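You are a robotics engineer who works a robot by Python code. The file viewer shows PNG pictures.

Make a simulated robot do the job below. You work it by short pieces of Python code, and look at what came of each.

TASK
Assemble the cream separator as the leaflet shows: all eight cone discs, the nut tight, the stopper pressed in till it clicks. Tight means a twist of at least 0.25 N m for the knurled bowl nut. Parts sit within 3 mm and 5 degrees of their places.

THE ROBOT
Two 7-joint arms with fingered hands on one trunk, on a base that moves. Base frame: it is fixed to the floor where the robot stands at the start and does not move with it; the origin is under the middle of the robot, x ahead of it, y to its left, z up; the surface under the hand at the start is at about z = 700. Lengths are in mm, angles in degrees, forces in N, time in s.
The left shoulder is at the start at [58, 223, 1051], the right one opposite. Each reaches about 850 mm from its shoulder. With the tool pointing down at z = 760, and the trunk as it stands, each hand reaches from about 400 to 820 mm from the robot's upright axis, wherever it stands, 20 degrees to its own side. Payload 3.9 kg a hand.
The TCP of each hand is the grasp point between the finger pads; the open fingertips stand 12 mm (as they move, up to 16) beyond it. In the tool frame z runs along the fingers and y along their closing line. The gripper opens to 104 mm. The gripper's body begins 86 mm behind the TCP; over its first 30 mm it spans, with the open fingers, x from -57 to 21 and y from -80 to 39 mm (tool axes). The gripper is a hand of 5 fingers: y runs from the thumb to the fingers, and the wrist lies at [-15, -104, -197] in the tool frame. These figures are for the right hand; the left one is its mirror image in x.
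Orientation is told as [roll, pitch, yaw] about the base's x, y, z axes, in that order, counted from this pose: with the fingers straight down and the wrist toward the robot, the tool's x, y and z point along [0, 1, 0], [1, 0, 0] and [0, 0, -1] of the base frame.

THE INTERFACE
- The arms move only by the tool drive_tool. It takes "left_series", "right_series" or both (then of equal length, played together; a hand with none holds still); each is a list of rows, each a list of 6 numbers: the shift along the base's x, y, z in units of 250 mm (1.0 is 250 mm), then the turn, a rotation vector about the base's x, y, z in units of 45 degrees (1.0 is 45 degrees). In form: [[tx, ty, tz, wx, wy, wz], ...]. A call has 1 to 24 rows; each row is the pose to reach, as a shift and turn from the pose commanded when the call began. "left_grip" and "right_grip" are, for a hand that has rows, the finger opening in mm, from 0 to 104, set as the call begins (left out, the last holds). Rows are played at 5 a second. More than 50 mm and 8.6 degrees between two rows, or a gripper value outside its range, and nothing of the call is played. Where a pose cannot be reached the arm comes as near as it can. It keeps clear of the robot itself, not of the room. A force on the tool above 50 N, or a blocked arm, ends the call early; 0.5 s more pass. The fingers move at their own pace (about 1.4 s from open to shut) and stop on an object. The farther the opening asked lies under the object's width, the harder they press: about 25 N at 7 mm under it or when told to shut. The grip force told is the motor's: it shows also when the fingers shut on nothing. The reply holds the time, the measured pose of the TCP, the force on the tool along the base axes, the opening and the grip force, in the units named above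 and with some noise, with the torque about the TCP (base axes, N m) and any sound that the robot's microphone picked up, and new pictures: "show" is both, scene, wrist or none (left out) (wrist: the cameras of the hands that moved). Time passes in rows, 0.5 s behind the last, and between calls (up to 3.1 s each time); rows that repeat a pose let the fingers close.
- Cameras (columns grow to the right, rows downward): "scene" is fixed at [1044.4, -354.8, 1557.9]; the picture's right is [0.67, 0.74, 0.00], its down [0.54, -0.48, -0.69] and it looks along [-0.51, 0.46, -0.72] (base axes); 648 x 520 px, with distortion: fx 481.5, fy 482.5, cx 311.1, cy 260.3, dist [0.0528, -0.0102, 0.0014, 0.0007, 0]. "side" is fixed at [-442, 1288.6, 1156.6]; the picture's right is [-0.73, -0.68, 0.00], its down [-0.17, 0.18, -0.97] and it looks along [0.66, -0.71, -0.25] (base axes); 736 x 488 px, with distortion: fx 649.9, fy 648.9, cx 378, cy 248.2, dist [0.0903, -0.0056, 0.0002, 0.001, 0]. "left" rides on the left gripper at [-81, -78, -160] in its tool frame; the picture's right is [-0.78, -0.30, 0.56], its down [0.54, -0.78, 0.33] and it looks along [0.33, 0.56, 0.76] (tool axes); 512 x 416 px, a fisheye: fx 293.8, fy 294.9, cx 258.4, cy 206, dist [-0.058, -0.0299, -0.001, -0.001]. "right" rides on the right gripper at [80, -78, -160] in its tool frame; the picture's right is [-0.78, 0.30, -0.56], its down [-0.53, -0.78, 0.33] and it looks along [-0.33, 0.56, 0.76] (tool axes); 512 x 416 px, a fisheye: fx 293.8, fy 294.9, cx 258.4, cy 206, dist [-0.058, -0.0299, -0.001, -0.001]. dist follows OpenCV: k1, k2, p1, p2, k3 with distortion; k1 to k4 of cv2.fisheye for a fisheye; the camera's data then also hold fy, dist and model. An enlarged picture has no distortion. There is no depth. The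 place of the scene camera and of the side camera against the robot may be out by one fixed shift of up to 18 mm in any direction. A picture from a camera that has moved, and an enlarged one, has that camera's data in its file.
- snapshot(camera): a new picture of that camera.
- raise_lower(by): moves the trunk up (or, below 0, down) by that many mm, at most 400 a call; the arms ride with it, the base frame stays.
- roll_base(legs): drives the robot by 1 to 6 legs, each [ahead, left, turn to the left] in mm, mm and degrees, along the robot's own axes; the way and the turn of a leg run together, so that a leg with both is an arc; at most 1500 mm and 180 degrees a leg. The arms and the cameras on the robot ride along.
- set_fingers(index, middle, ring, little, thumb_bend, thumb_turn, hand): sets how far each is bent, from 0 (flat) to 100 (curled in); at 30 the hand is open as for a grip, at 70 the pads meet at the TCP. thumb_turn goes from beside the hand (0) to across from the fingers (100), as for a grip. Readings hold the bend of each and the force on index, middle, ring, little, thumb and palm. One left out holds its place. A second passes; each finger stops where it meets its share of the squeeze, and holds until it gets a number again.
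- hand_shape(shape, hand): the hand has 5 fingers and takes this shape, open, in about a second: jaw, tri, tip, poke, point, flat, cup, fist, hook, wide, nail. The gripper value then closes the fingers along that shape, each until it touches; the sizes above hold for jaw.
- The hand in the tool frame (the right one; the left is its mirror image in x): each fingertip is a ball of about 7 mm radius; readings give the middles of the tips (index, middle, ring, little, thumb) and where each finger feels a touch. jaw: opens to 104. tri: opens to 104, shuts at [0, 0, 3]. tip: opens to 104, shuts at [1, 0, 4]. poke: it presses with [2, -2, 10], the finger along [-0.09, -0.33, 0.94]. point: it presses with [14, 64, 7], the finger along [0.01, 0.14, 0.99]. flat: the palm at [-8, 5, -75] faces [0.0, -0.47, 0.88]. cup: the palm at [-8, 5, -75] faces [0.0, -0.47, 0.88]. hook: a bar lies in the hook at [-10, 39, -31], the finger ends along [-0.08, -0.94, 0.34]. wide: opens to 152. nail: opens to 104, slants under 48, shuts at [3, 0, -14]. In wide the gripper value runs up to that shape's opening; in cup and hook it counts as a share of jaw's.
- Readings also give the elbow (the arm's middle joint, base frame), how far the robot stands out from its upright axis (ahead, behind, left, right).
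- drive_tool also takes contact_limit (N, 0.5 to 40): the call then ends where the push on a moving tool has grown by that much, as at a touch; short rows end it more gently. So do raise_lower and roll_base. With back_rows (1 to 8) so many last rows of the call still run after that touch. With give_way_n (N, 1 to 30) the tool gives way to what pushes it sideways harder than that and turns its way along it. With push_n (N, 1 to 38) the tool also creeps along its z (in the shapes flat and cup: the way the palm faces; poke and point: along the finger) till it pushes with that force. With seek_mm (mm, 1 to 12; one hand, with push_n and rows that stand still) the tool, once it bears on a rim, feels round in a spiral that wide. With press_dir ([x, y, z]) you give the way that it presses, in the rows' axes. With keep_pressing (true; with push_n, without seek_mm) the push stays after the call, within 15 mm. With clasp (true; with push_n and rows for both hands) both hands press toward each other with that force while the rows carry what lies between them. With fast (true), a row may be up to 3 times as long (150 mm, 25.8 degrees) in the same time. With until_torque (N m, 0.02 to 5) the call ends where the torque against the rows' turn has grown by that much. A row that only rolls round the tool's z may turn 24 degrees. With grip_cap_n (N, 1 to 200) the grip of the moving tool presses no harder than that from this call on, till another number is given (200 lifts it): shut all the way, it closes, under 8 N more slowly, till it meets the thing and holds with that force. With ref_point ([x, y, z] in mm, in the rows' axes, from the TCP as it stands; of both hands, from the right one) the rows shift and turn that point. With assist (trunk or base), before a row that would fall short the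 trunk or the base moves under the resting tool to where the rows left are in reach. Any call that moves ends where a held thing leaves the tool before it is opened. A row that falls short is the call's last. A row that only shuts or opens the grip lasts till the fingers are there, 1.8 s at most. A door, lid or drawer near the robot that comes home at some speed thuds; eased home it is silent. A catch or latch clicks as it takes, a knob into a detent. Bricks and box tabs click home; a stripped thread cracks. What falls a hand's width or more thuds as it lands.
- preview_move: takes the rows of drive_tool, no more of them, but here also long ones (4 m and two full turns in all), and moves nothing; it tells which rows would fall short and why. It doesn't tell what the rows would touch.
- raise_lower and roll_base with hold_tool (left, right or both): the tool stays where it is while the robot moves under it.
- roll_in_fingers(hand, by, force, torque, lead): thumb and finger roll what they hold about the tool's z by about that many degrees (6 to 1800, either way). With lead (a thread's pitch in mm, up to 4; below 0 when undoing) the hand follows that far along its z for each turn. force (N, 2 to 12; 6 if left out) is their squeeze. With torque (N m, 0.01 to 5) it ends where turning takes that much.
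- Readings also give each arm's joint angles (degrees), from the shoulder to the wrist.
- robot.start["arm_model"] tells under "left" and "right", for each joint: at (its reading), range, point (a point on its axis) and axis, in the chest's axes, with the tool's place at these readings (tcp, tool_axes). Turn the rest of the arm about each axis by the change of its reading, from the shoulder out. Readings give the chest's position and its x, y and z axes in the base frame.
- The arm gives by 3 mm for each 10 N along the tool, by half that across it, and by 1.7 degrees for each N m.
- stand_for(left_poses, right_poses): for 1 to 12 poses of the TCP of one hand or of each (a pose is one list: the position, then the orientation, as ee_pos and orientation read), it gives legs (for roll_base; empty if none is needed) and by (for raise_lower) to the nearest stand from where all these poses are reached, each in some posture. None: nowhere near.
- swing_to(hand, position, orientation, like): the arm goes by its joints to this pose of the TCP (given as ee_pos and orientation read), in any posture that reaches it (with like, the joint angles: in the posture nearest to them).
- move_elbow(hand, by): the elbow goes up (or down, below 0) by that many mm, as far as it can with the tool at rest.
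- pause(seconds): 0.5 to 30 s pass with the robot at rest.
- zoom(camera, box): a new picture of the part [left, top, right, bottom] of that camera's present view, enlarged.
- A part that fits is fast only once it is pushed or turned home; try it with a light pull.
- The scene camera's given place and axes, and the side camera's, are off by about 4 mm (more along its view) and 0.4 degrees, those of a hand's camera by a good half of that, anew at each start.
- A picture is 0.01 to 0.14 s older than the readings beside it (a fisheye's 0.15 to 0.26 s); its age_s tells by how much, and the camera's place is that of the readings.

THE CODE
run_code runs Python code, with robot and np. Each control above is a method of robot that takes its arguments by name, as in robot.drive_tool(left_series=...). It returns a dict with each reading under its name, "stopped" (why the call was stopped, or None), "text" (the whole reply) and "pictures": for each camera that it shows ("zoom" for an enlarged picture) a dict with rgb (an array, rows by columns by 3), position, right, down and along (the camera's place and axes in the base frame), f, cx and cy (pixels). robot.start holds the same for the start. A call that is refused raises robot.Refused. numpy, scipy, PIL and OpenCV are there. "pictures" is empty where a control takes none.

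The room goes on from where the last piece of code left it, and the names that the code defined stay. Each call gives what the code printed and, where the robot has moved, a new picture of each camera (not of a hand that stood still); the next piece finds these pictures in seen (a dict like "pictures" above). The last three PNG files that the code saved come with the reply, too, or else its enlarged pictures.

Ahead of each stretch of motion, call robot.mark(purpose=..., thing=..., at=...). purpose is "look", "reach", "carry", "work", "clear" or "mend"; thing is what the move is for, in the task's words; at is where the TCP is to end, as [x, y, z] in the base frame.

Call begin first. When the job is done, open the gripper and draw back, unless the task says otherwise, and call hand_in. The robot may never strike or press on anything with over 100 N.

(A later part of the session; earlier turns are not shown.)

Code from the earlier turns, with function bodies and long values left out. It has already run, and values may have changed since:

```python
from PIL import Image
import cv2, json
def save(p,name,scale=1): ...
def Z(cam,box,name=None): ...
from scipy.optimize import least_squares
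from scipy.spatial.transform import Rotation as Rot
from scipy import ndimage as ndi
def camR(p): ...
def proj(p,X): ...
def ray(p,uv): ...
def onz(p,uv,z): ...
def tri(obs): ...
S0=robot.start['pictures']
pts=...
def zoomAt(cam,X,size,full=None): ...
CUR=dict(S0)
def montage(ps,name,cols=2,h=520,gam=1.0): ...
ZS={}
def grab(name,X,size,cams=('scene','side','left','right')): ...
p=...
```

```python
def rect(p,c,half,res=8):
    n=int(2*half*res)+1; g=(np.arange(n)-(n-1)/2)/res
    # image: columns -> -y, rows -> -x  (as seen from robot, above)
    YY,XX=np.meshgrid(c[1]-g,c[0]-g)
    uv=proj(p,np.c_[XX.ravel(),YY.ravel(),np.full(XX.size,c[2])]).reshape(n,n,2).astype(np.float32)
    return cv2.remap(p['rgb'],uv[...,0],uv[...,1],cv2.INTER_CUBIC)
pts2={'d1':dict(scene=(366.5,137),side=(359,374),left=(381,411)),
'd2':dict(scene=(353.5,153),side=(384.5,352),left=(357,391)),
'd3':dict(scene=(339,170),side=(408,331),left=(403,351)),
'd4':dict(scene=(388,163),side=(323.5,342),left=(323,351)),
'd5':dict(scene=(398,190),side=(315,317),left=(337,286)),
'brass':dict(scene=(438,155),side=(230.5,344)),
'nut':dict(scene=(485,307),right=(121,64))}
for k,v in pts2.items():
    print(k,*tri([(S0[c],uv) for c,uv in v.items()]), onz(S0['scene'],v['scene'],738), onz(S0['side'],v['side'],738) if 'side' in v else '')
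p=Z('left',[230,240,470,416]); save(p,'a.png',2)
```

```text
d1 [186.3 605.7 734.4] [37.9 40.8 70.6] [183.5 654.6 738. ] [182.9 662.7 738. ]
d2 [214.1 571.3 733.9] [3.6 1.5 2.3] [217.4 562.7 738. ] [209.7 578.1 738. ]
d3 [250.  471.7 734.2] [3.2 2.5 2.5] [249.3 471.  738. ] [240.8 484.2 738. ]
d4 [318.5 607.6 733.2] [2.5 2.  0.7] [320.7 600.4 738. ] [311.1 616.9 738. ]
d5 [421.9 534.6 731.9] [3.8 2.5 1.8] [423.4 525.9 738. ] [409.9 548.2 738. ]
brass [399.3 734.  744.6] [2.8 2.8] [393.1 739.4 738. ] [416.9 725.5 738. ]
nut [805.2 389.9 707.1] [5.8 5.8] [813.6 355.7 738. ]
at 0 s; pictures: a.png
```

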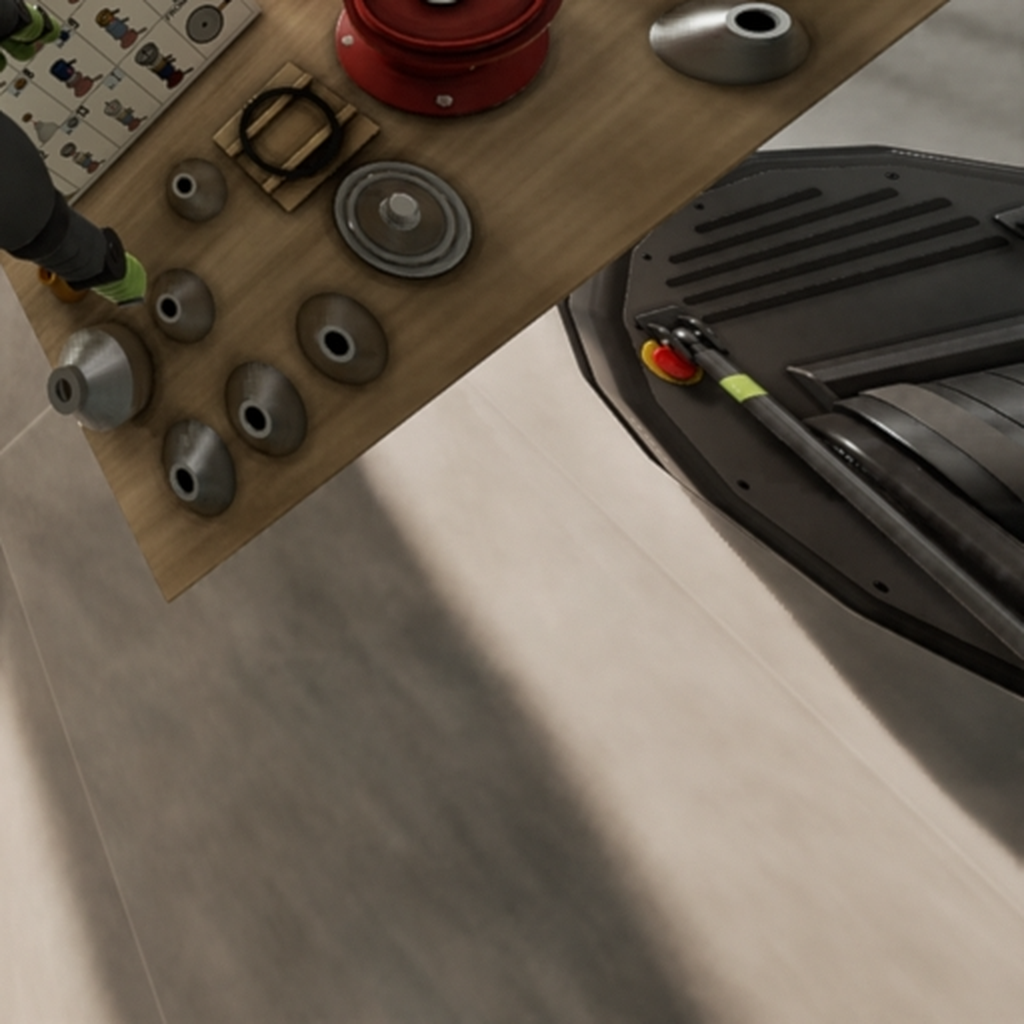

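```python
P0={'d1':[184,660,734],'d2':[214,571,734],'d3':[250,472,734],'d4':[318,607,734],'d5':[422,534,734],'d6':[346,102,734],'d7':[807,286,734],'d8':[913,-32,734],
'brass':[399,734,745],'hood':[286,709,810],'basetop':[320,370,836],'spindle':[457,247,846],'stopper':[651,311,819],'float':[636,190,715],'nut':[805,390,707]}
vis={'d1':'scene side left','d2':'scene side left','d3':'scene side left','d4':'scene side left','d5':'scene side left','d6':'scene side right left','d7':'scene left right','d8':'scene side left right',
'brass':'scene side left','hood':'scene side left','basetop':'scene side left','spindle':'scene side left right','stopper':'scene side left right','float':'scene side left right','nut':'scene right left'}
for k in P0:
    grab(k,P0[k],110,vis[k].split())
def sheet(keys,name,half=30,res=4):
    rows=[]
    for k in keys:
        row=[]
        for c in ('scene','side','left','right'):
            n=int(2*half*res)+1
            if c in ZS[k]:
                im=rect(ZS[k][c],P0[k],half,res); im=(255*(im/255.)**0.7).astype(np.uint8).copy()
                cv2.drawMarker(im,(n//2,n//2),(0,255,0),cv2.MARKER_CROSS,12,1); cv2.putText(im,k+' '+c,(2,12),0,0.4,(0,255,255))
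            else: im=np.zeros((n,n,3),np.uint8)
            row.append(im)
        rows.append(np.hstack(row))
    Image.fromarray(np.vstack(rows)).save(name)
ks=list(P0)
sheet(ks[:5],'a.png'); sheet(ks[5:10],'b.png'); sheet(ks[10:],'c.png')
```

```text
at 0 s; pictures: a.png, b.png, c.png
```

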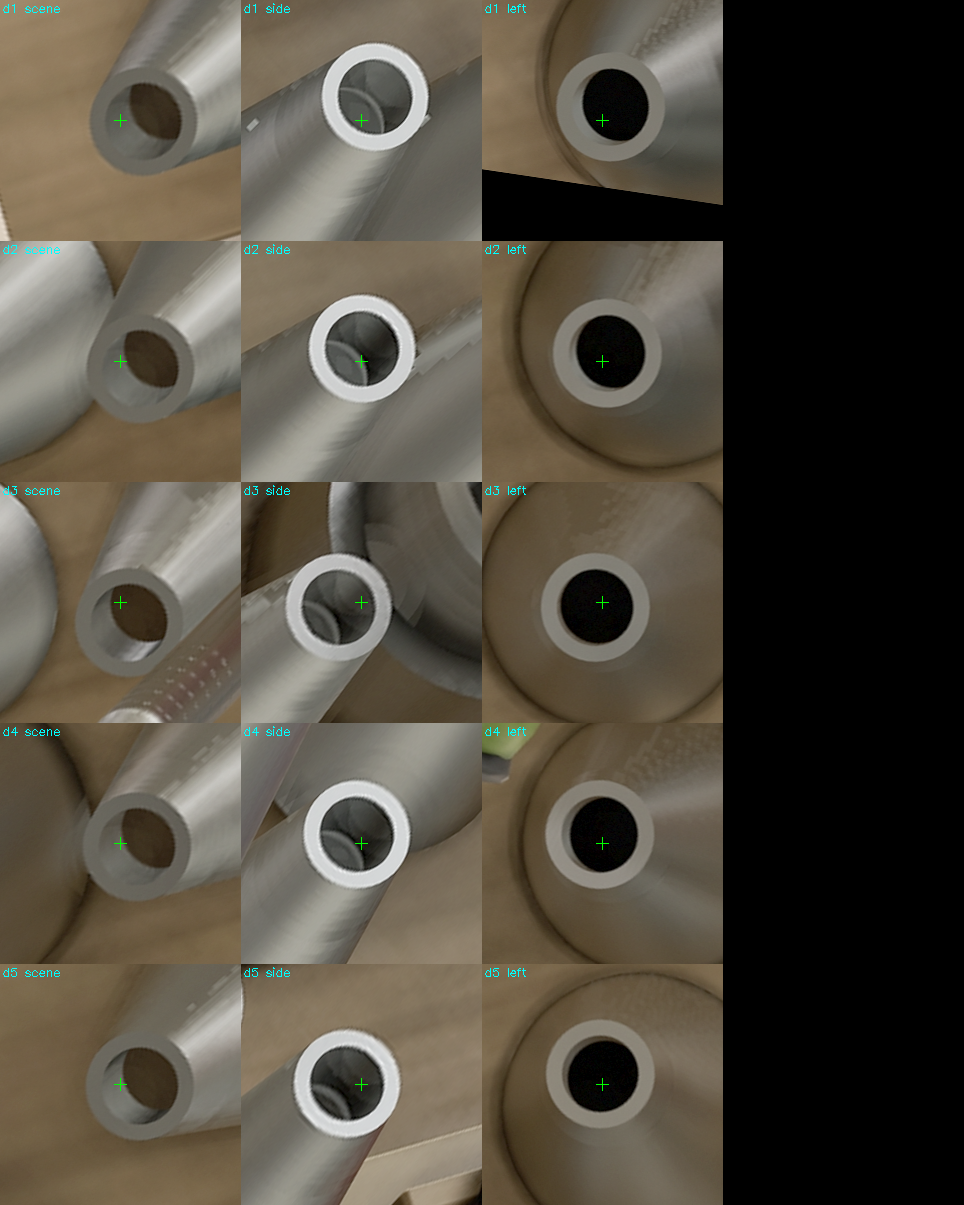

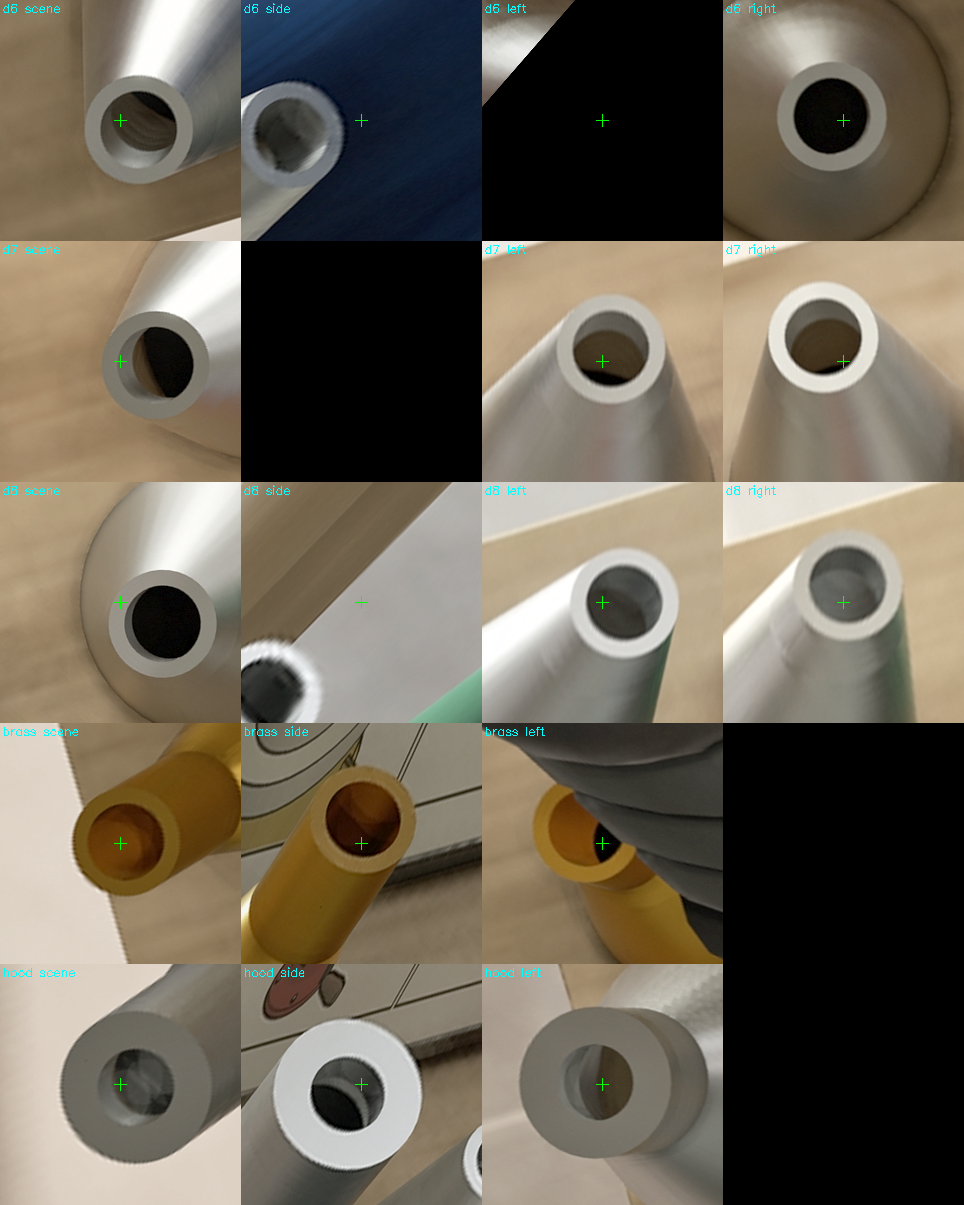

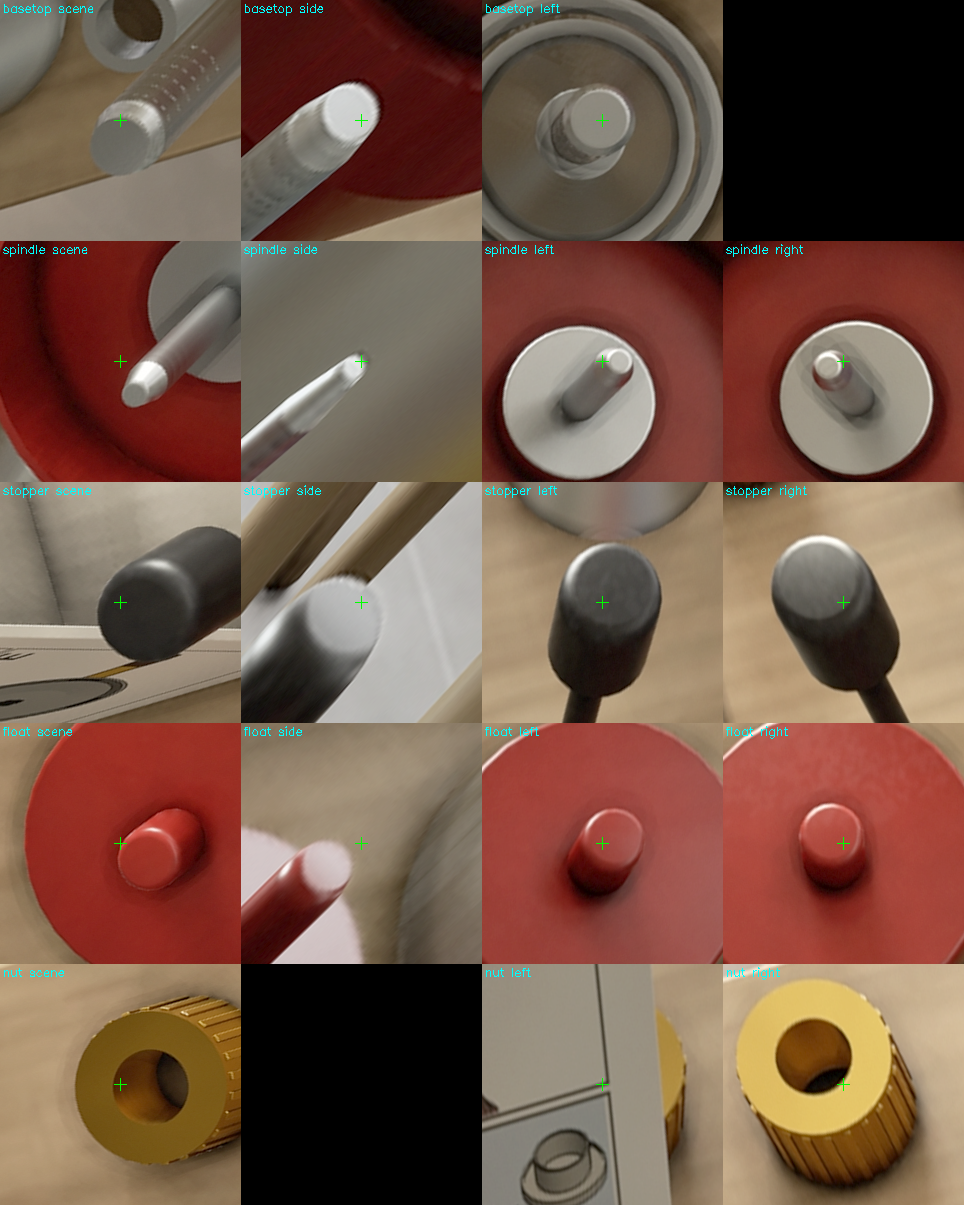

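```python
from scipy.optimize import minimize
def fitcirc(p,c,radii,search=3,res=6,freer=0.06,angs=None):
    half=max(radii)+search+4
    im=rect(p,c,half,res).astype(np.float32)**0.7
    n=im.shape[0]; m=(n-1)/2
    gx=np.stack([ndi.gaussian_filter(im[...,k],res*0.25,order=(0,1)) for k in range(3)],-1)
    gy=np.stack([ndi.gaussian_filter(im[...,k],res*0.25,order=(1,0)) for k in range(3)],-1)
    a=np.linspace(0,2*np.pi,90,endpoint=False) if angs is None else angs
    ca,sa=np.cos(a),np.sin(a)
    def sc(v):
        s=0
        for i,r in enumerate(radii):
            rr=(r+(v[2+i] if len(v)>2 else 0))*res
            X=(m+v[0]*res+rr*ca).astype(np.float32)[None]; Y=(m+v[1]*res+rr*sa).astype(np.float32)[None]
            g=cv2.remap(gx,X,Y,cv2.INTER_LINEAR)[0]*ca[:,None]+cv2.remap(gy,X,Y,cv2.INTER_LINEAR)[0]*sa[:,None]
            s+=np.mean(np.sqrt(np.linalg.norm(g,axis=1)))
        return -s
    g=np.arange(-search,search+.01,0.4)
    best=min(((sc([u,v]),u,v) for u in g for v in g))
    x0=np.array([best[1],best[2]]+[0]*len(radii),float)
    o=minimize(lambda v:sc(v)+sum(max(0,abs(v[2+i])-freer*r)*10 for i,r in enumerate(radii)),x0,method='Nelder-Mead',options=dict(initial_simplex=np.vstack([x0,x0+np.eye(len(x0))*0.3]),xatol=0.02))
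    v=o.x
    return np.array([c[0]-v[1],c[1]-v[0],c[2]]),np.array(radii)+v[2:],-o.fun
# manual initial pixel centres in the sheets
init={'d1':[(143,122),(375,97),(611,106),None],'d2':[(140,368),(362,348),(607,353),None],'d3':[(129,622),(338,607),(595,607),None],'d4':[(137,846),(357,834),(600,834),None],'d5':[(139,1086),(347,1083),(600,1074),None],
'd6':[(139,129),(291,133),None,(832,116)],'d7':[(155,365),None,(611,349),(823,337)],'d8':[(163,624),None,(624,603),(848,585)],'brass':[(126,841),(363,819),None,None],'hood':[(136,1087),(348,1094),(595,1082),None],
'basetop':[(119,148),(348,112),(602,115),None],'spindle':[(134,395),(353,367),(619,361),(828,364)],'stopper':[(141,615),(343,617),(611,585),(818,578)],'float':[(148,860),(326,869),(613,837),(831,830)],'nut':[(150,1086),None,None,(814,1057)]}
RAD={k:[13.4,9.4] for k in P0}; RAD.update(hood=[18.8,9.4],basetop=[6.7],spindle=[2.8],stopper=[10],float=[6.5],nut=[19,9.4])
OBS={}
for i,k in enumerate(ks):
    for j,c in enumerate(('scene','side','left','right')):
        q=init[k][j]
        if q is None: continue
        du=(q[0]-j*241-120)/4; dv=(q[1]-(i%5)*241-120)/4
        c0=np.array(P0[k],float)+[-dv,-du,0]
        if k in('basetop','spindle','stopper','float'): cc,r,s=c0,RAD[k],0
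        else: cc,r,s=fitcirc(ZS[k][c],c0,RAD[k],1.2)
        OBS[k,c]=cc
        print(k,c,cc,np.round(cc-c0,1)[:2],np.round(r,2))
cams=['scene','side','left','right']
def resid(v,show=False):
    sh=v[:3]; cp=v[3:27].reshape(4,6); X=v[27:-1].reshape(-1,3); zd=v[-1]; R=[]
    R+=list(sh/9)
    for j,c in enumerate(cams):
        s=(4,0.4) if j<2 else (2.3,0.25)
        R+=list(cp[j,:3]/s[0])+list(cp[j,3:]/s[1])
    for (k,c),q in OBS.items():
        j=cams.index(c); p=ZS[k][c]; o=np.array(p['position']); d=q-o; d/=np.linalg.norm(d)
        d=Rot.from_rotvec(np.radians(cp[j,3:])).apply(d); o=o+cp[j,:3]+(sh if j<2 else 0)
        e=X[ks.index(k)]-o; e=e-d*(e@d)
        R+=list(e/(0.5 if k in('basetop','spindle','stopper','float') else 0.25))
        if show: print(k,c,np.round(np.linalg.norm(e),2),end='; ')
    for i,k in enumerate(ks):
        if k[0]=='d': R.append((X[i,2]-zd)/0.15)
    return np.array(R)
v0=np.r_[np.zeros(27),np.array([P0[k] for k in ks],float).ravel(),734]
o=least_squares(resid,v0); resid(o.x,True)
print(); print(o.x[:3]); print(np.round(o.x[3:27].reshape(4,6),2).tolist())
XB={k:o.x[27:-1].reshape(-1,3)[i] for i,k in enumerate(ks)}
for k in ks: print(k,XB[k])
BA=o.x.copy()
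cov=np.linalg.inv(o.jac.T@o.jac); print(np.sqrt(np.diag(cov))[27:-1].reshape(-1,3)[[0,6,11]])
```

```text
d1 scene [183.7 654.3 734. ] [0.2 0. ] [13.5  9.6]
d1 side [189.9 656.6 734. ] [0.1 0.1] [13.3  9.4]
d1 left [187.3 658.  734. ] [-0.2  0.2] [13.6  9.6]
d2 scene [212.2 566.  734. ] [-0.1  0. ] [13.5  9.6]
d2 side [217.2 570.8 734. ] [-0.1  0.1] [13.3  9.4]
d2 left [216.1 569.8 734. ] [0.1 0.1] [13.6  9.5]
d3 scene [245.  469.8 734. ] [-0.   0.1] [13.6  9.6]
d3 side [248.8 477.7 734. ] [ 0. -0.] [13.3  9.3]
d3 left [248.8 473.8 734. ] [0. 0.] [13.6  9.4]
d4 scene [317.2 602.9 734. ] [-0.   0.2] [13.5  9.6]
d4 side [320.3 608.2 734. ] [0.  0.2] [13.4  9.3]
d4 left [320.3 607.7 734. ] [0.  0.2] [13.6  9.5]
d5 scene [421.6 529.2 734. ] [ 0.1 -0.1] [13.5  9.6]
d5 side [422.2 537.6 734. ] [-0.   0.1] [13.3  9.3]
d5 left [424.7 534.5 734. ] [0.2 0. ] [13.6  9.5]
d6 scene [343.7  97.4 734. ] [-0.   0.2] [13.6  9.6]
d6 side [342.3 119.7 734. ] [-0.4  0.2] [13.2  9.3]
d6 right [347.1 105.  734. ] [0.1 0.2] [13.7  9.4]
d7 scene [806.1 277.2 734. ] [ 0.1 -0. ] [13.5  9.5]
d7 left [810.2 283.9 734. ] [0.2 0.1] [13.6  9.5]
d7 right [813.1 291.  734. ] [0.1 0. ] [13.8  9.6]
d8 scene [907.7 -42.5 734. ] [0.2 0.2] [13.5  9.5]
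d8 left [912.9 -37.5 734. ] [0.2 0. ] [13.6  9.4]
d8 right [917.4 -33.  734. ] [0.1 0.2] [13.7  9.6]
brass scene [399.4 732.6 745. ] [-0.1  0.1] [13.5  9.6]
brass side [405.  733.6 745. ] [0.  0.1] [13.4  9.4]
hood scene [285.2 705.1 810. ] [-0.   0.1] [19.   9.6]
hood side [283.5 712.5 810. ] [0.  0.2] [18.7  9.3]
hood left [286.5 710.8 810. ] [-0.   0.1] [19.   9.5]
basetop scene [313.  370.2 836. ] [0. 0.] [6.7]
basetop side [322.  373.2 836. ] [0. 0.] [6.7]
basetop left [321.2 370.  836. ] [0. 0.] [6.7]
spindle scene [448.5 243.5 846. ] [0. 0.] [2.8]
spindle side [455.5 249.  846. ] [0. 0.] [2.8]
spindle left [457.  242.8 846. ] [0. 0.] [2.8]
spindle right [456.2 250.8 846. ] [0. 0.] [2.8]
stopper scene [647.8 305.8 819. ] [0. 0.] [10]
stopper side [647.2 315.5 819. ] [0. 0.] [10]
stopper left [655.2 308.8 819. ] [0. 0.] [10]
stopper right [657.  317.2 819. ] [0. 0.] [10]
float scene [631.8 183.  715. ] [0. 0.] [6.5]
float side [629.5 198.8 715. ] [0. 0.] [6.5]
float left [637.5 187.2 715. ] [0. 0.] [6.5]
float right [639.2 193.  715. ] [0. 0.] [6.5]
nut scene [804.3 382.4 707. ] [-0.2 -0.1] [19.   9.5]
nut right [811.9 397.4 707. ] [0.1 0.2] [19.4  9.5]
d1 scene 0.04; d1 side 0.04; d1 left 0.03; d2 scene 0.07; d2 side 0.09; d2 left 0.08; d3 scene 0.03; d3 side 0.03; d3 left 0.04; d4 scene 0.08; d4 side 0.04; d4 left 0.04; d5 scene 0.03; d5 side 0.08; d5 left 0.05; d6 scene 0.06; d6 side 0.01; d6 right 0.04; d7 scene 0.04; d7 left 0.08; d7 right 0.1; d8 scene 0.09; d8 left 0.05; d8 right 0.04; brass scene 0.07; brass side 0.07; hood scene 0.05; hood side 0.05; hood left 0.02; basetop scene 0.54; basetop side 0.43; basetop left 0.35; spindle scene 0.07; spindle side 0.24; spindle left 0.13; spindle right 0.15; stopper scene 0.17; stopper side 0.08; stopper left 0.28;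 stopper right 0.1; float scene 0.2; float side 0.24; float left 0.37; float right 0.36; nut scene 0.01; nut right 0.01; 
[-4.4  8.5  2.5]
[[-0.45, 1.67, 0.28, 0.08, -0.31, 0.12], [-0.42, -0.01, 0.22, -0.43, -0.03, -0.15], [-0.58, 0.28, 1.51, 0.03, 0.03, 0.04], [0.87, -0.83, -1.67, -0.1, 0.11, -0.15]]
d1 [187.1 656.6 739.5]
d2 [215.6 569.1 739.4]
d3 [248.3 473.8 739.4]
d4 [319.1 606.7 739.4]
d5 [422.8 534.2 739.4]
d6 [347.1 104.2 739.4]
d7 [805.1 285.8 739.4]
d8 [907.  -32.7 739.5]
brass [400.9 735.3 751.4]
hood [285.5 709.9 813.7]
basetop [319.7 371.1 844.4]
spindle [453.4 246.2 855.1]
stopper [648.9 310.6 827. ]
float [633.1 190.  722.1]
nut [803.4 390.  713.4]
[[1.9 2.  2.1]
 [2.1 2.  2.1]
 [1.7 1.7 1.9]]
at 0 s; pictures: none, as the robot has not moved
```

```python
CAL={}
def setcal(v):
    sh=v[:3]; cp=v[3:27].reshape(4,6)
    for j,c in enumerate(cams):
        R=camR(S0[c])
        CAL[c]=(R@(cp[j,:3]+(sh if j<2 else 0)), R@np.radians(cp[j,3:]))
setcal(BA)
def corr(p,cam=None):
    cam=cam or p['cam']; q=dict(p); R=camR(p); t,w=CAL[cam]
    q['position']=np.array(p['position'])+R.T@t
    R2=Rot.from_rotvec(R.T@w).apply(R)
    q['right'],q['down'],q['along']=R2; q['cam']=cam; q['raw']=p
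    return q
def elev(p,axis,z0,z1,hw,res=4,grid=True,gam=0.7):
    # rectify on the vertical plane through axis facing the camera
    d=np.array(axis[:2])-p['position'][:2]; d/=np.linalg.norm(d); u=np.array([d[1],-d[0]])
    us=np.arange(-hw,hw+1e-6,1/res); zs=np.arange(z1,z0-1e-6,-1/res)
    U,ZZ=np.meshgrid(us,zs)
    X=np.c_[axis[0]+U.ravel()*u[0],axis[1]+U.ravel()*u[1],ZZ.ravel()]
    uv=proj(p,X).reshape(*U.shape,2).astype(np.float32)
    im=cv2.remap(p['rgb'],uv[...,0],uv[...,1],cv2.INTER_CUBIC); im=(255*(im/255.)**gam).astype(np.uint8).copy()
    if grid:
        ov=im.copy()
        for z in np.arange(np.ceil(z0/10)*10,z1+.1,10):
            y=int(round((z1-z)*res)); cv2.line(ov,(0,y),(im.shape[1],y),(0,255,0),1); cv2.putText(im,'%d'%z,(0,y-1),0,0.35,(0,255,255)); cv2.putText(ov,'%d'%z,(0,y-1),0,0.35,(0,255,255))
        for a in np.arange(-(hw//10)*10,hw+.1,10):
            x=int(round((a+hw)*res)); cv2.line(ov,(x,0),(x,im.shape[0]),(255,255,0) if a==0 else (0,255,0),1)
        im=cv2.addWeighted(im,0.7,ov,0.3,0)
    return im
grab('ring',[450,400,720],130,('scene','side','left'))
grab('hoodall',[285,710,760],150,('scene','side','left'))
grab('brassall',[401,735,730],110,('scene','side'))
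a=elev(corr(ZS['base']['side']),XB['basetop'],685,855,60,5)
b=elev(corr(ZS['housing']['side']),XB['spindle'],690,860,85,5)
Image.fromarray(np.hstack([a,b])).save('a.png')
a=elev(corr(ZS['hoodall']['side']),XB['hood'],680,825,60,5)
b=elev(corr(ZS['brassall']['side']),XB['brass'],680,825,50,5)
c=elev(corr(ZS['d1']['side']),XB['d1'],680,825,50,5)
Image.fromarray(np.hstack([a,b,c])).save('b.png')
```

```text
at 0 s; pictures: a.png, b.png
```

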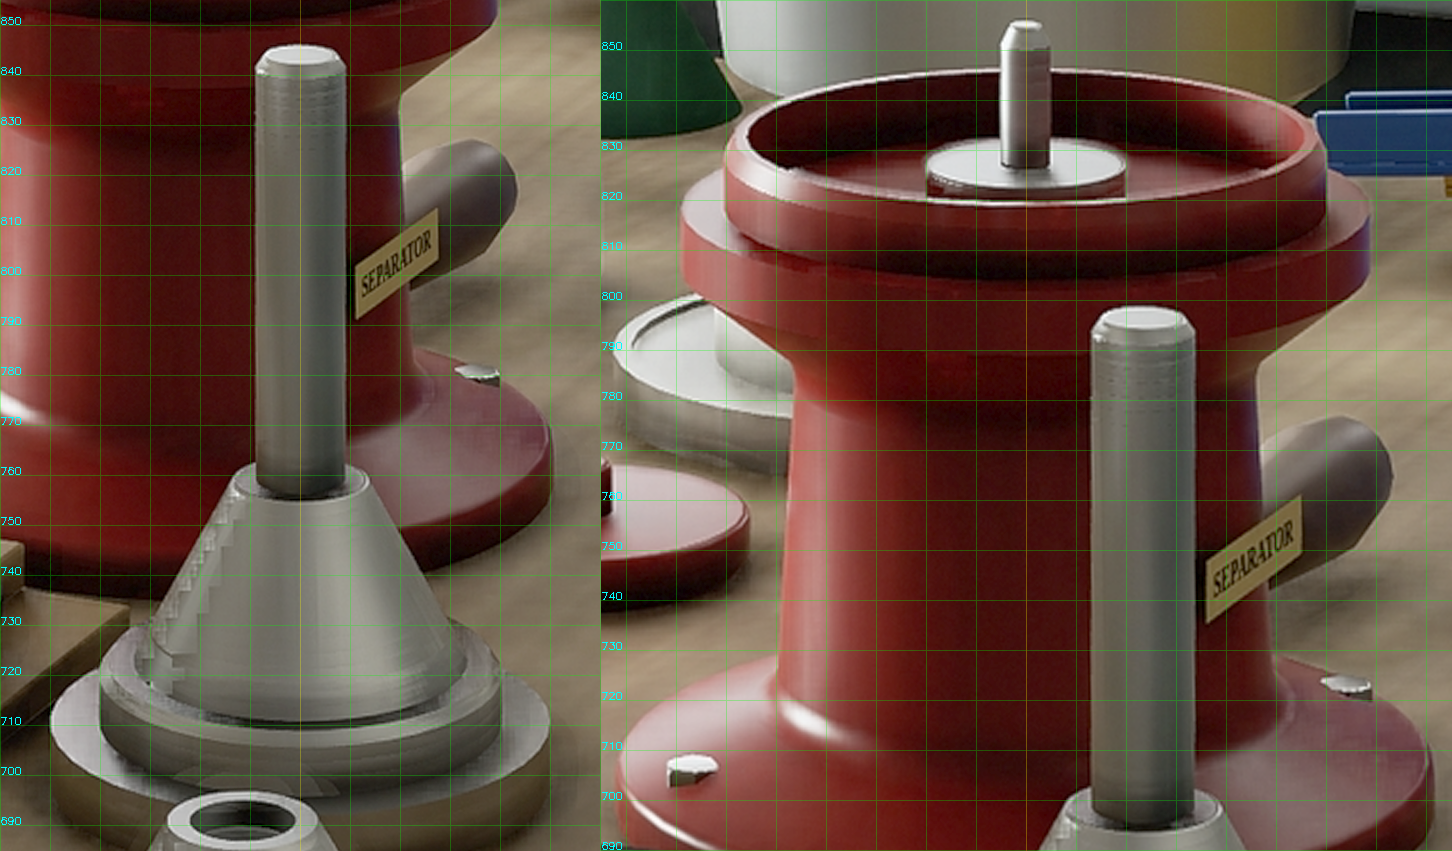

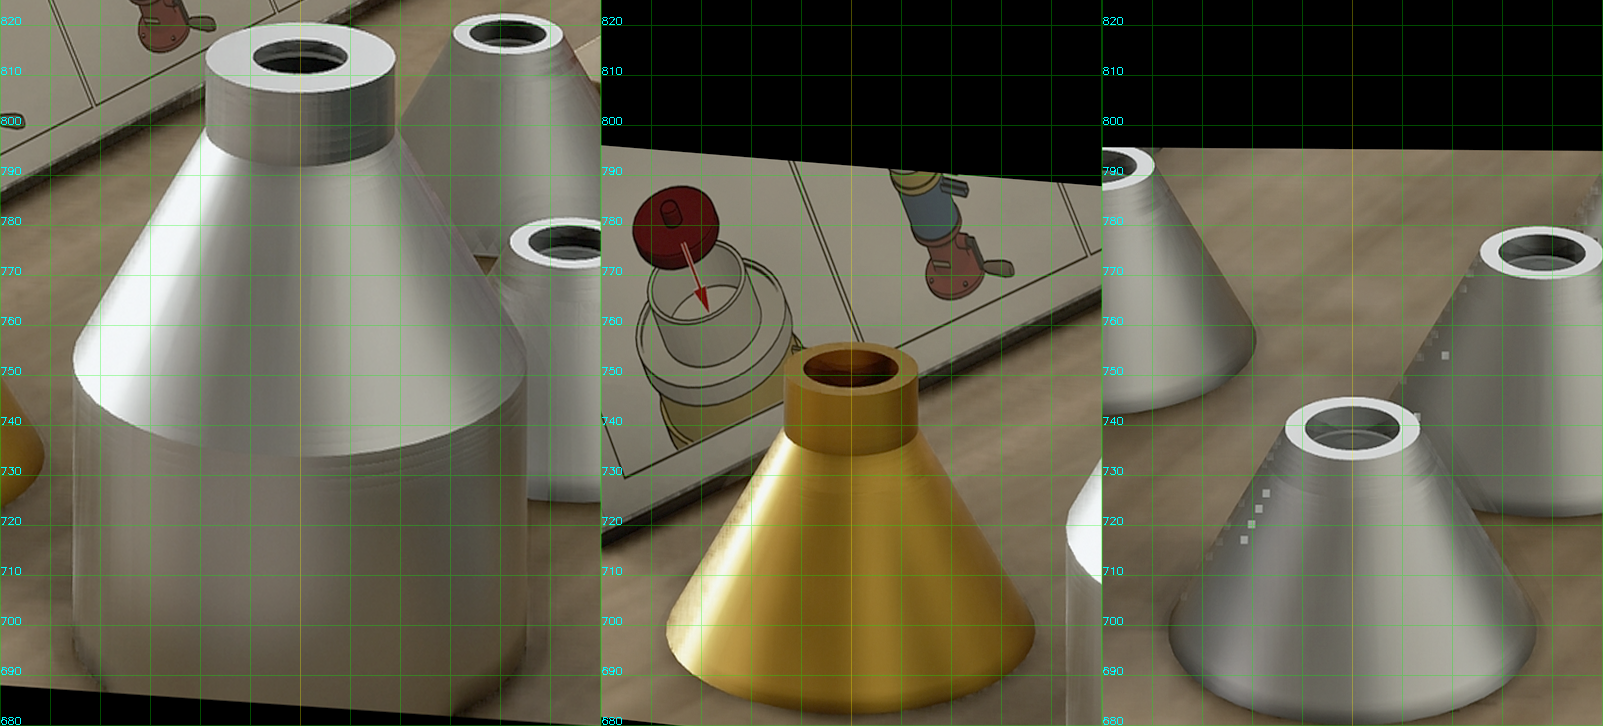

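```python
C0={c:corr(S0[c],c) for c in cams}
print('blue',tri([(C0['scene'],(228,271)),(C0['side'],(484.5,229))]))
print('yellow',onz(C0['scene'],(188,369),745))
print('chamber',tri([(C0['scene'],(328,348)),(C0['left'],(455,71))]))
print('tank',tri([(C0['scene'],(296,439)),(C0['side'],(405,213))]))
montage(grab('blue',[425,-20,770],230,('scene','side','right')),'a.png',gam=0.7)
montage(grab('yellow',[490,-200,740],210,('scene','side','right'))+grab('chamber',[665,35,730],170,('scene','side','right')),'b.png',cols=3,gam=0.7,h=480)
montage(grab('tank',[740,-160,750],260,('scene','side','left')),'c.png',gam=0.7)
```

```text
blue (array([423.4, -19.4, 818.7]), array([0.8, 0.8]))
yellow [ 520.7 -190.   745. ]
chamber (array([665.3,  39.6, 747. ]), array([1.9, 1.9]))
tank (array([ 778.9, -137.9,  794.5]), array([0.4, 0.4]))
at 0 s; pictures: a.png, b.png, c.png
```

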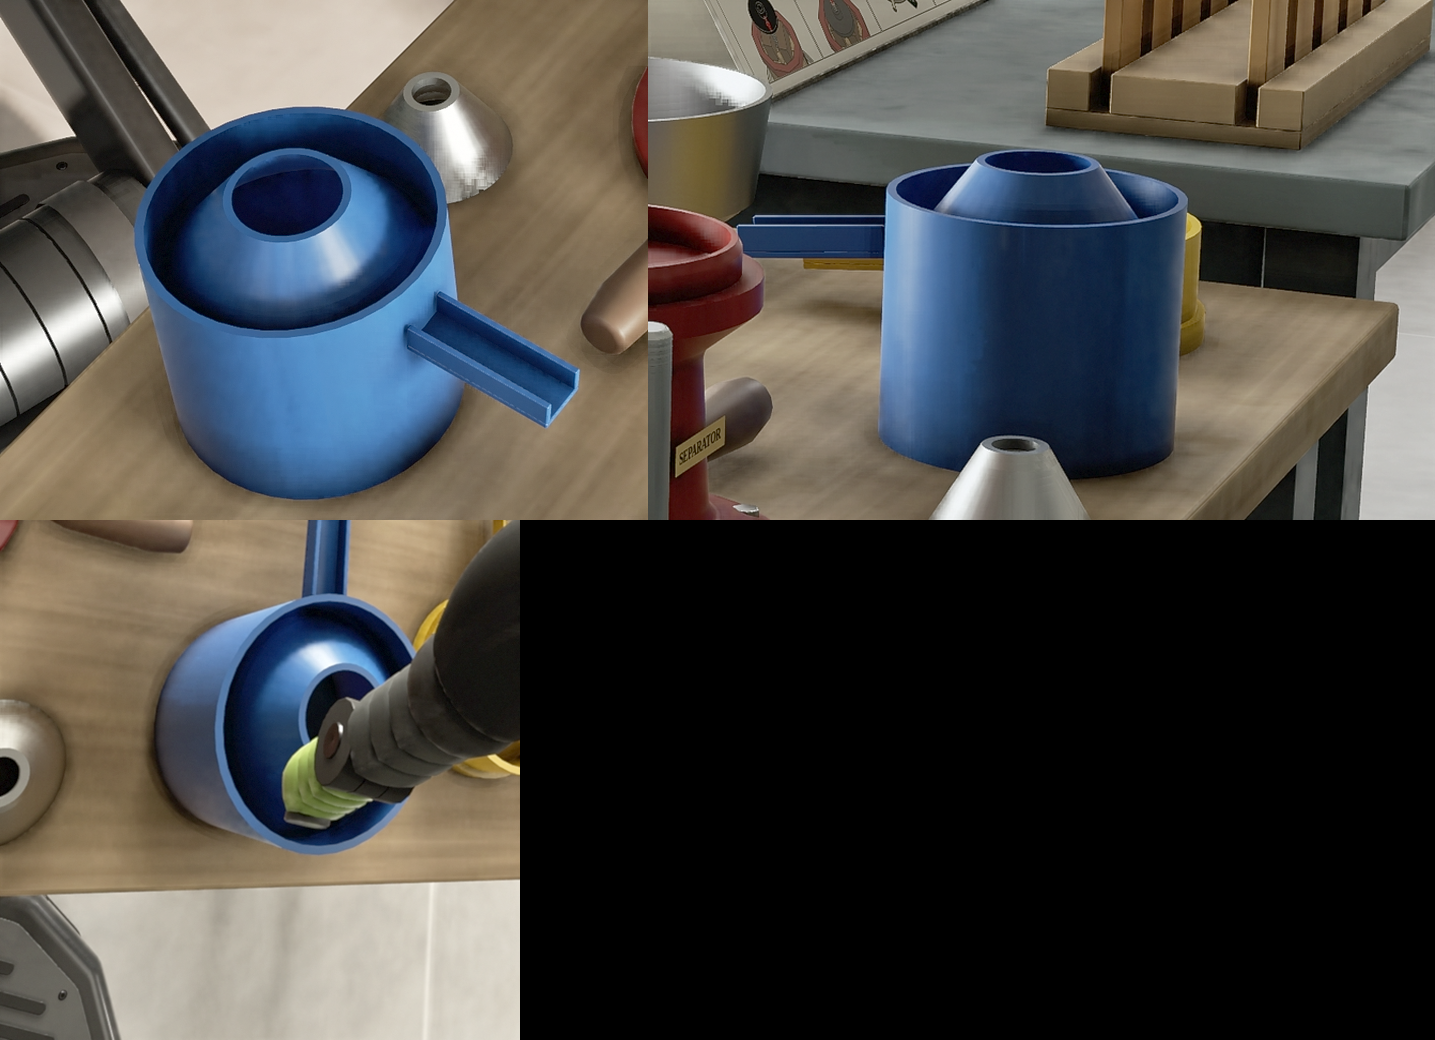

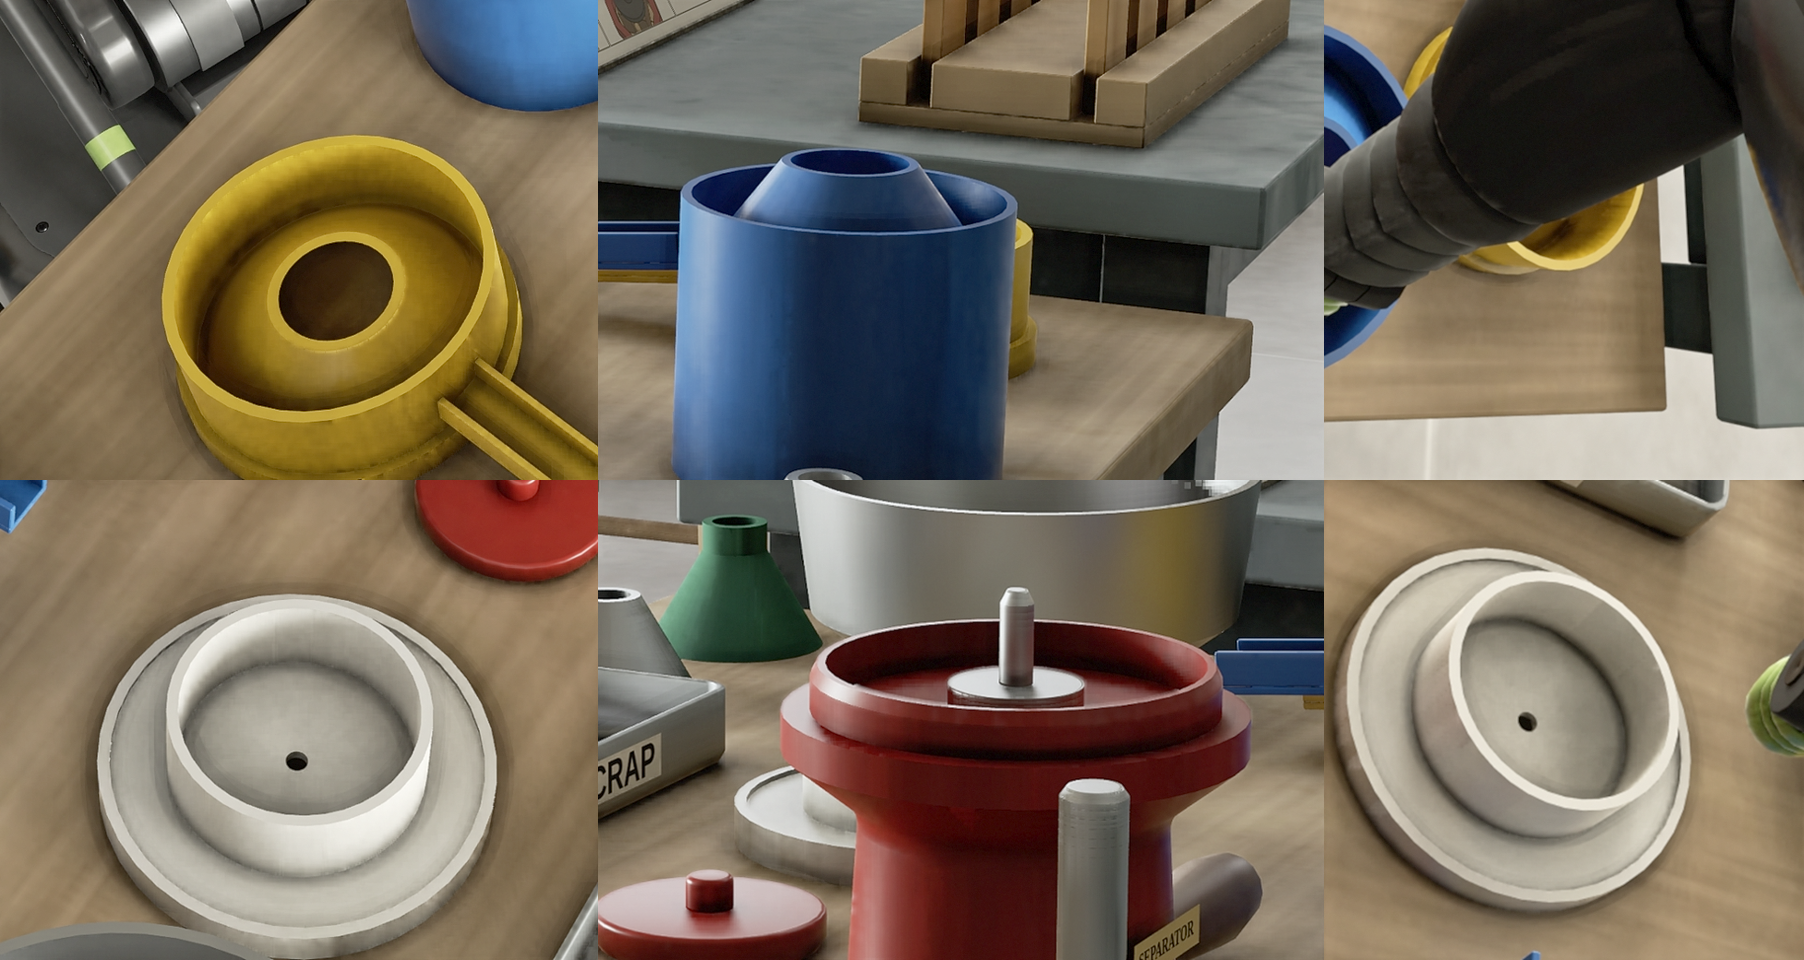

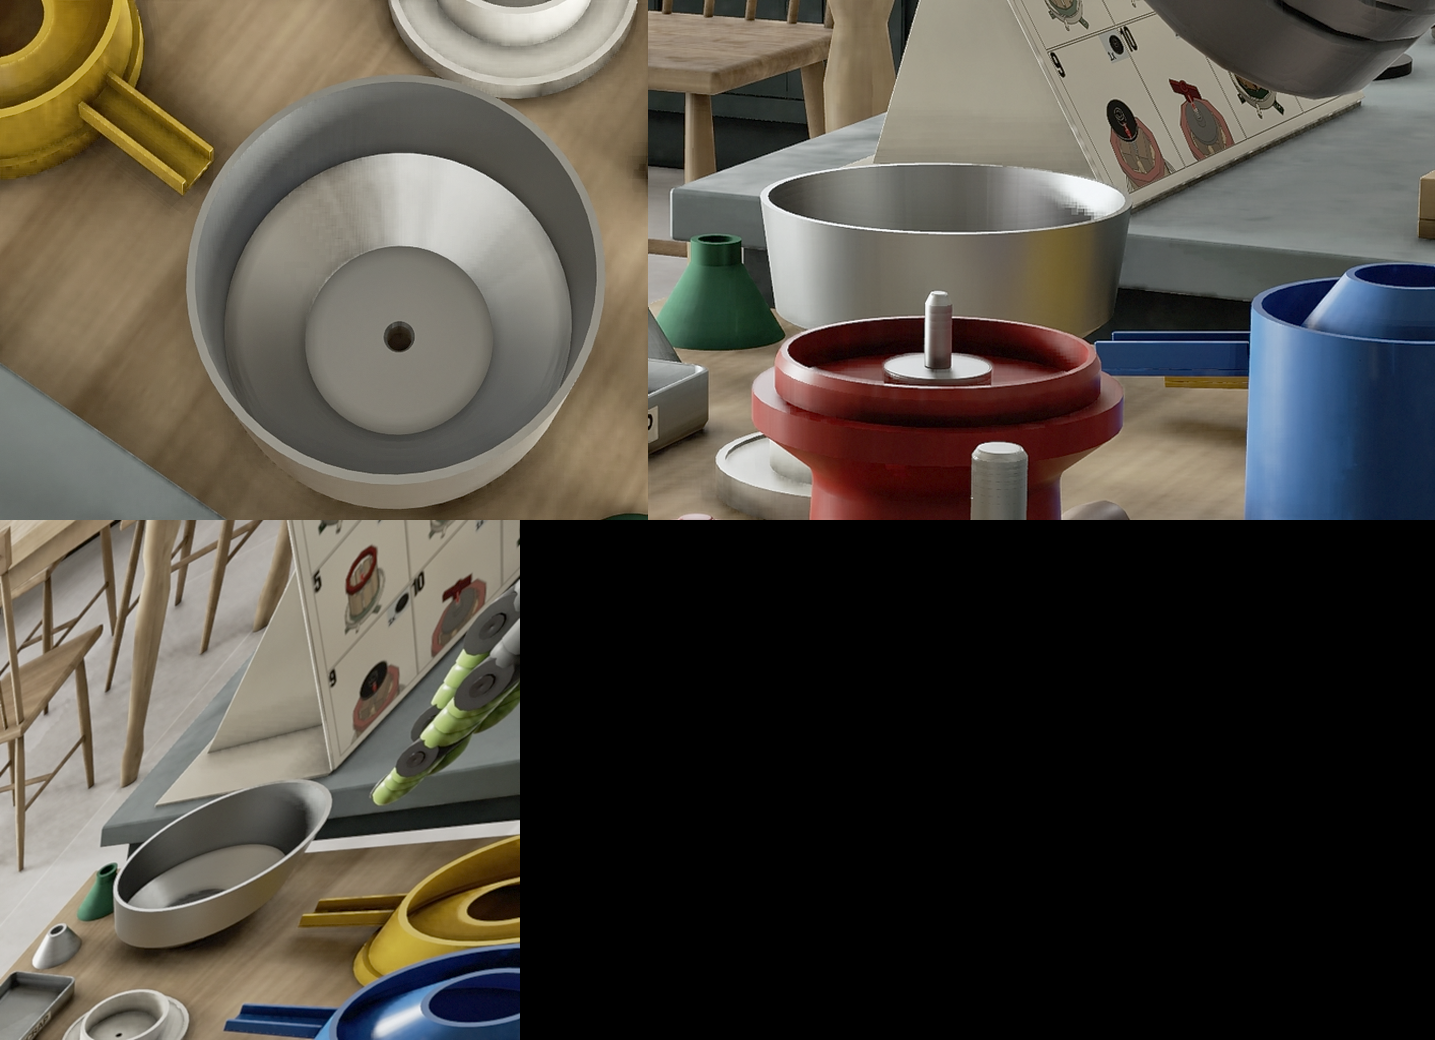

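```python
def grads(p,s=1.2):
    key='_g%g'%s
    if key not in p:
        im=(p['rgb'].astype(np.float32)/255)**0.6*255
        gx=np.stack([ndi.gaussian_filter(im[...,k],s,order=(0,1)) for k in range(3)],-1)
        gy=np.stack([ndi.gaussian_filter(im[...,k],s,order=(1,0)) for k in range(3)],-1)
        p[key]=(gx,gy)
    return p[key]
AA=np.linspace(0,2*np.pi,120,endpoint=False)
def circ(c,r,n=None,A=AA):
    P=np.c_[r*np.cos(A),r*np.sin(A),0*A]
    if n is not None:
        n=np.array(n,float); n/=np.linalg.norm(n); ax=np.cross([0,0,1],n); s=np.linalg.norm(ax)
        if s>1e-9: P=Rot.from_rotvec(ax/s*np.arctan2(s,n[2])).apply(P)
    return P+np.array(c)
def cscore(p,c,r,s=1.2,n=None):
    gx,gy=grads(p,s); uv=proj(p,circ(c,r,n)); t=np.roll(uv,-1,0)-np.roll(uv,1,0); t/=np.linalg.norm(t,axis=1)[:,None]+1e-9
    X=uv[:,0].astype(np.float32)[None]; Y=uv[:,1].astype(np.float32)[None]
    a=cv2.remap(gx,X,Y,cv2.INTER_LINEAR)[0]; b=cv2.remap(gy,X,Y,cv2.INTER_LINEAR)[0]
    gn=np.linalg.norm(a*t[:,1:2]-b*t[:,0:1],axis=1); gt=np.linalg.norm(a*t[:,0:1]+b*t[:,1:2],axis=1)
    return np.mean(np.sqrt(np.maximum(gn-gt,0)))
def fit3d(ps,c,rings,sig=(3,3,3),free_r=True,tries=400,seed=0,s=1.2):
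    # rings: list of (dz,r); params: centre + common radius offset
    rng=np.random.default_rng(seed); c=np.array(c,float); sig=np.array(list(sig)+[1.0 if free_r else 0]); act=sig>0
    def full(u): v=np.zeros(4); v[act]=u; return v
    def f(u,s): v=full(u); return -sum(cscore(p,c+v[:3]+[0,0,dz],r+v[3],s) for p in ps for dz,r in rings)
    U=rng.normal(size=(tries,act.sum()))*sig[act]; U[0]=0
    F=np.array([f(u,3.0) for u in U]); best=None
    for u in U[np.argsort(F)[:4]]:
        for ss in (2.5,s):
            o=minimize(f,u,args=(ss,),method='Nelder-Mead',options=dict(initial_simplex=np.vstack([u,u+np.eye(len(u))*0.6]),xatol=0.03,fatol=1e-3)); u=o.x
        if best is None or o.fun<best.fun: best=o
    v=full(best.x); return c+v[:3],round(v[3],2),round(-best.fun/len(ps)/len(rings),2)
def over(p,circs,gam=0.7,pts=()):
    im=(255*(p['rgb']/255.)**gam).astype(np.uint8).copy()
    for cc in circs:
        uv=proj(p,circ(*cc))
        for q in uv[::2]:
            if np.all(np.abs(q)<5000): cv2.circle(im,(int(round(q[0]*8)),int(round(q[1]*8))),6,(0,255,0),-1,cv2.LINE_AA,3)
    for X in pts:
        q=proj(p,X)[0]
        if np.all(np.abs(q)<5000): cv2.drawMarker(im,(int(round(q[0])),int(round(q[1]))),(255,0,255),cv2.MARKER_CROSS,10,1)
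    return im
grab('yellow',[520,-190,735],210,('scene','right'))
grab('tank',[779,-138,760],240,('scene','side','left'))
CZ={k:{c:corr(p) for c,p in v.items()} for k,v in ZS.items()}
F={}
F['blue']=fit3d(list(CZ['blue'].values()),[423,-19,815],[(0,64),(0,60.7)]); print(F['blue'])
F['bluein']=fit3d(list(CZ['blue'].values()),[F['blue'][0][0],F['blue'][0][1],830],[(0,26),(0,22.5)],sig=(0,0,4)); print(F['bluein'])
F['yellow']=fit3d(list(CZ['yellow'].values()),[520,-190,752],[(0,64),(0,60.7)],sig=(4,4,5),tries=1200); print(F['yellow'])
F['cham']=fit3d([CZ['chamber'][c] for c in('scene','right')],[665,39,747],[(0,42),(0,38.5)]); print(F['cham'])
F['chamo']=fit3d([CZ['chamber'][c] for c in('scene','right')],[*F['cham'][0][:2],715],[(0,67),(0,64)],sig=(0,0,3)); print(F['chamo'])
F['tank']=fit3d(list(CZ['tank'].values()),[779,-138,794],[(0,92),(0,89)]); print(F['tank'])
F['ring']=fit3d(list(CZ['ring'].values()),[422,418,718],[(0,47),(0,41)],sig=(10,10,3),tries=2500); print(F['ring'])
def ov(name,circs): return [over(p,circs) for p in CZ[name].values()]
def cs(k,rs): return [(F[k][0],r+F[k][1]) for r in rs]
montage(ov('blue',cs('blue',[64,60.7])+cs('bluein',[26,22.5]))+ov('tank',cs('tank',[92,89])),'a.png',cols=3,h=480)
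montage(ov('chamber',cs('cham',[42,38.5])+cs('chamo',[67,64]))+ov('ring',cs('ring',[47,41])),'b.png',cols=3,h=480)
montage(ov('yellow',cs('yellow',[64,60.7])),'c.png',cols=3)
```

```text
(array([426.5, -22.9, 810.2]), np.float64(0.21), np.float64(4.61))
(array([426.5, -22.9, 824.1]), np.float64(0.26), np.float64(4.59))
(array([ 519.7, -190.5,  755.7]), np.float64(0.44), np.float64(2.47))
(array([663.8,  43.6, 747.2]), np.float64(3.27), np.float64(3.78))
(array([663.8,  43.6, 716.4]), np.float64(2.4), np.float64(3.13))
(array([ 776.2, -135.7,  793.8]), np.float64(0.12), np.float64(4.76))
(array([429.9, 411.2, 722.6]), np.float64(1.32), np.float64(3.06))
at 0 s; pictures: a.png, b.png, c.png
```

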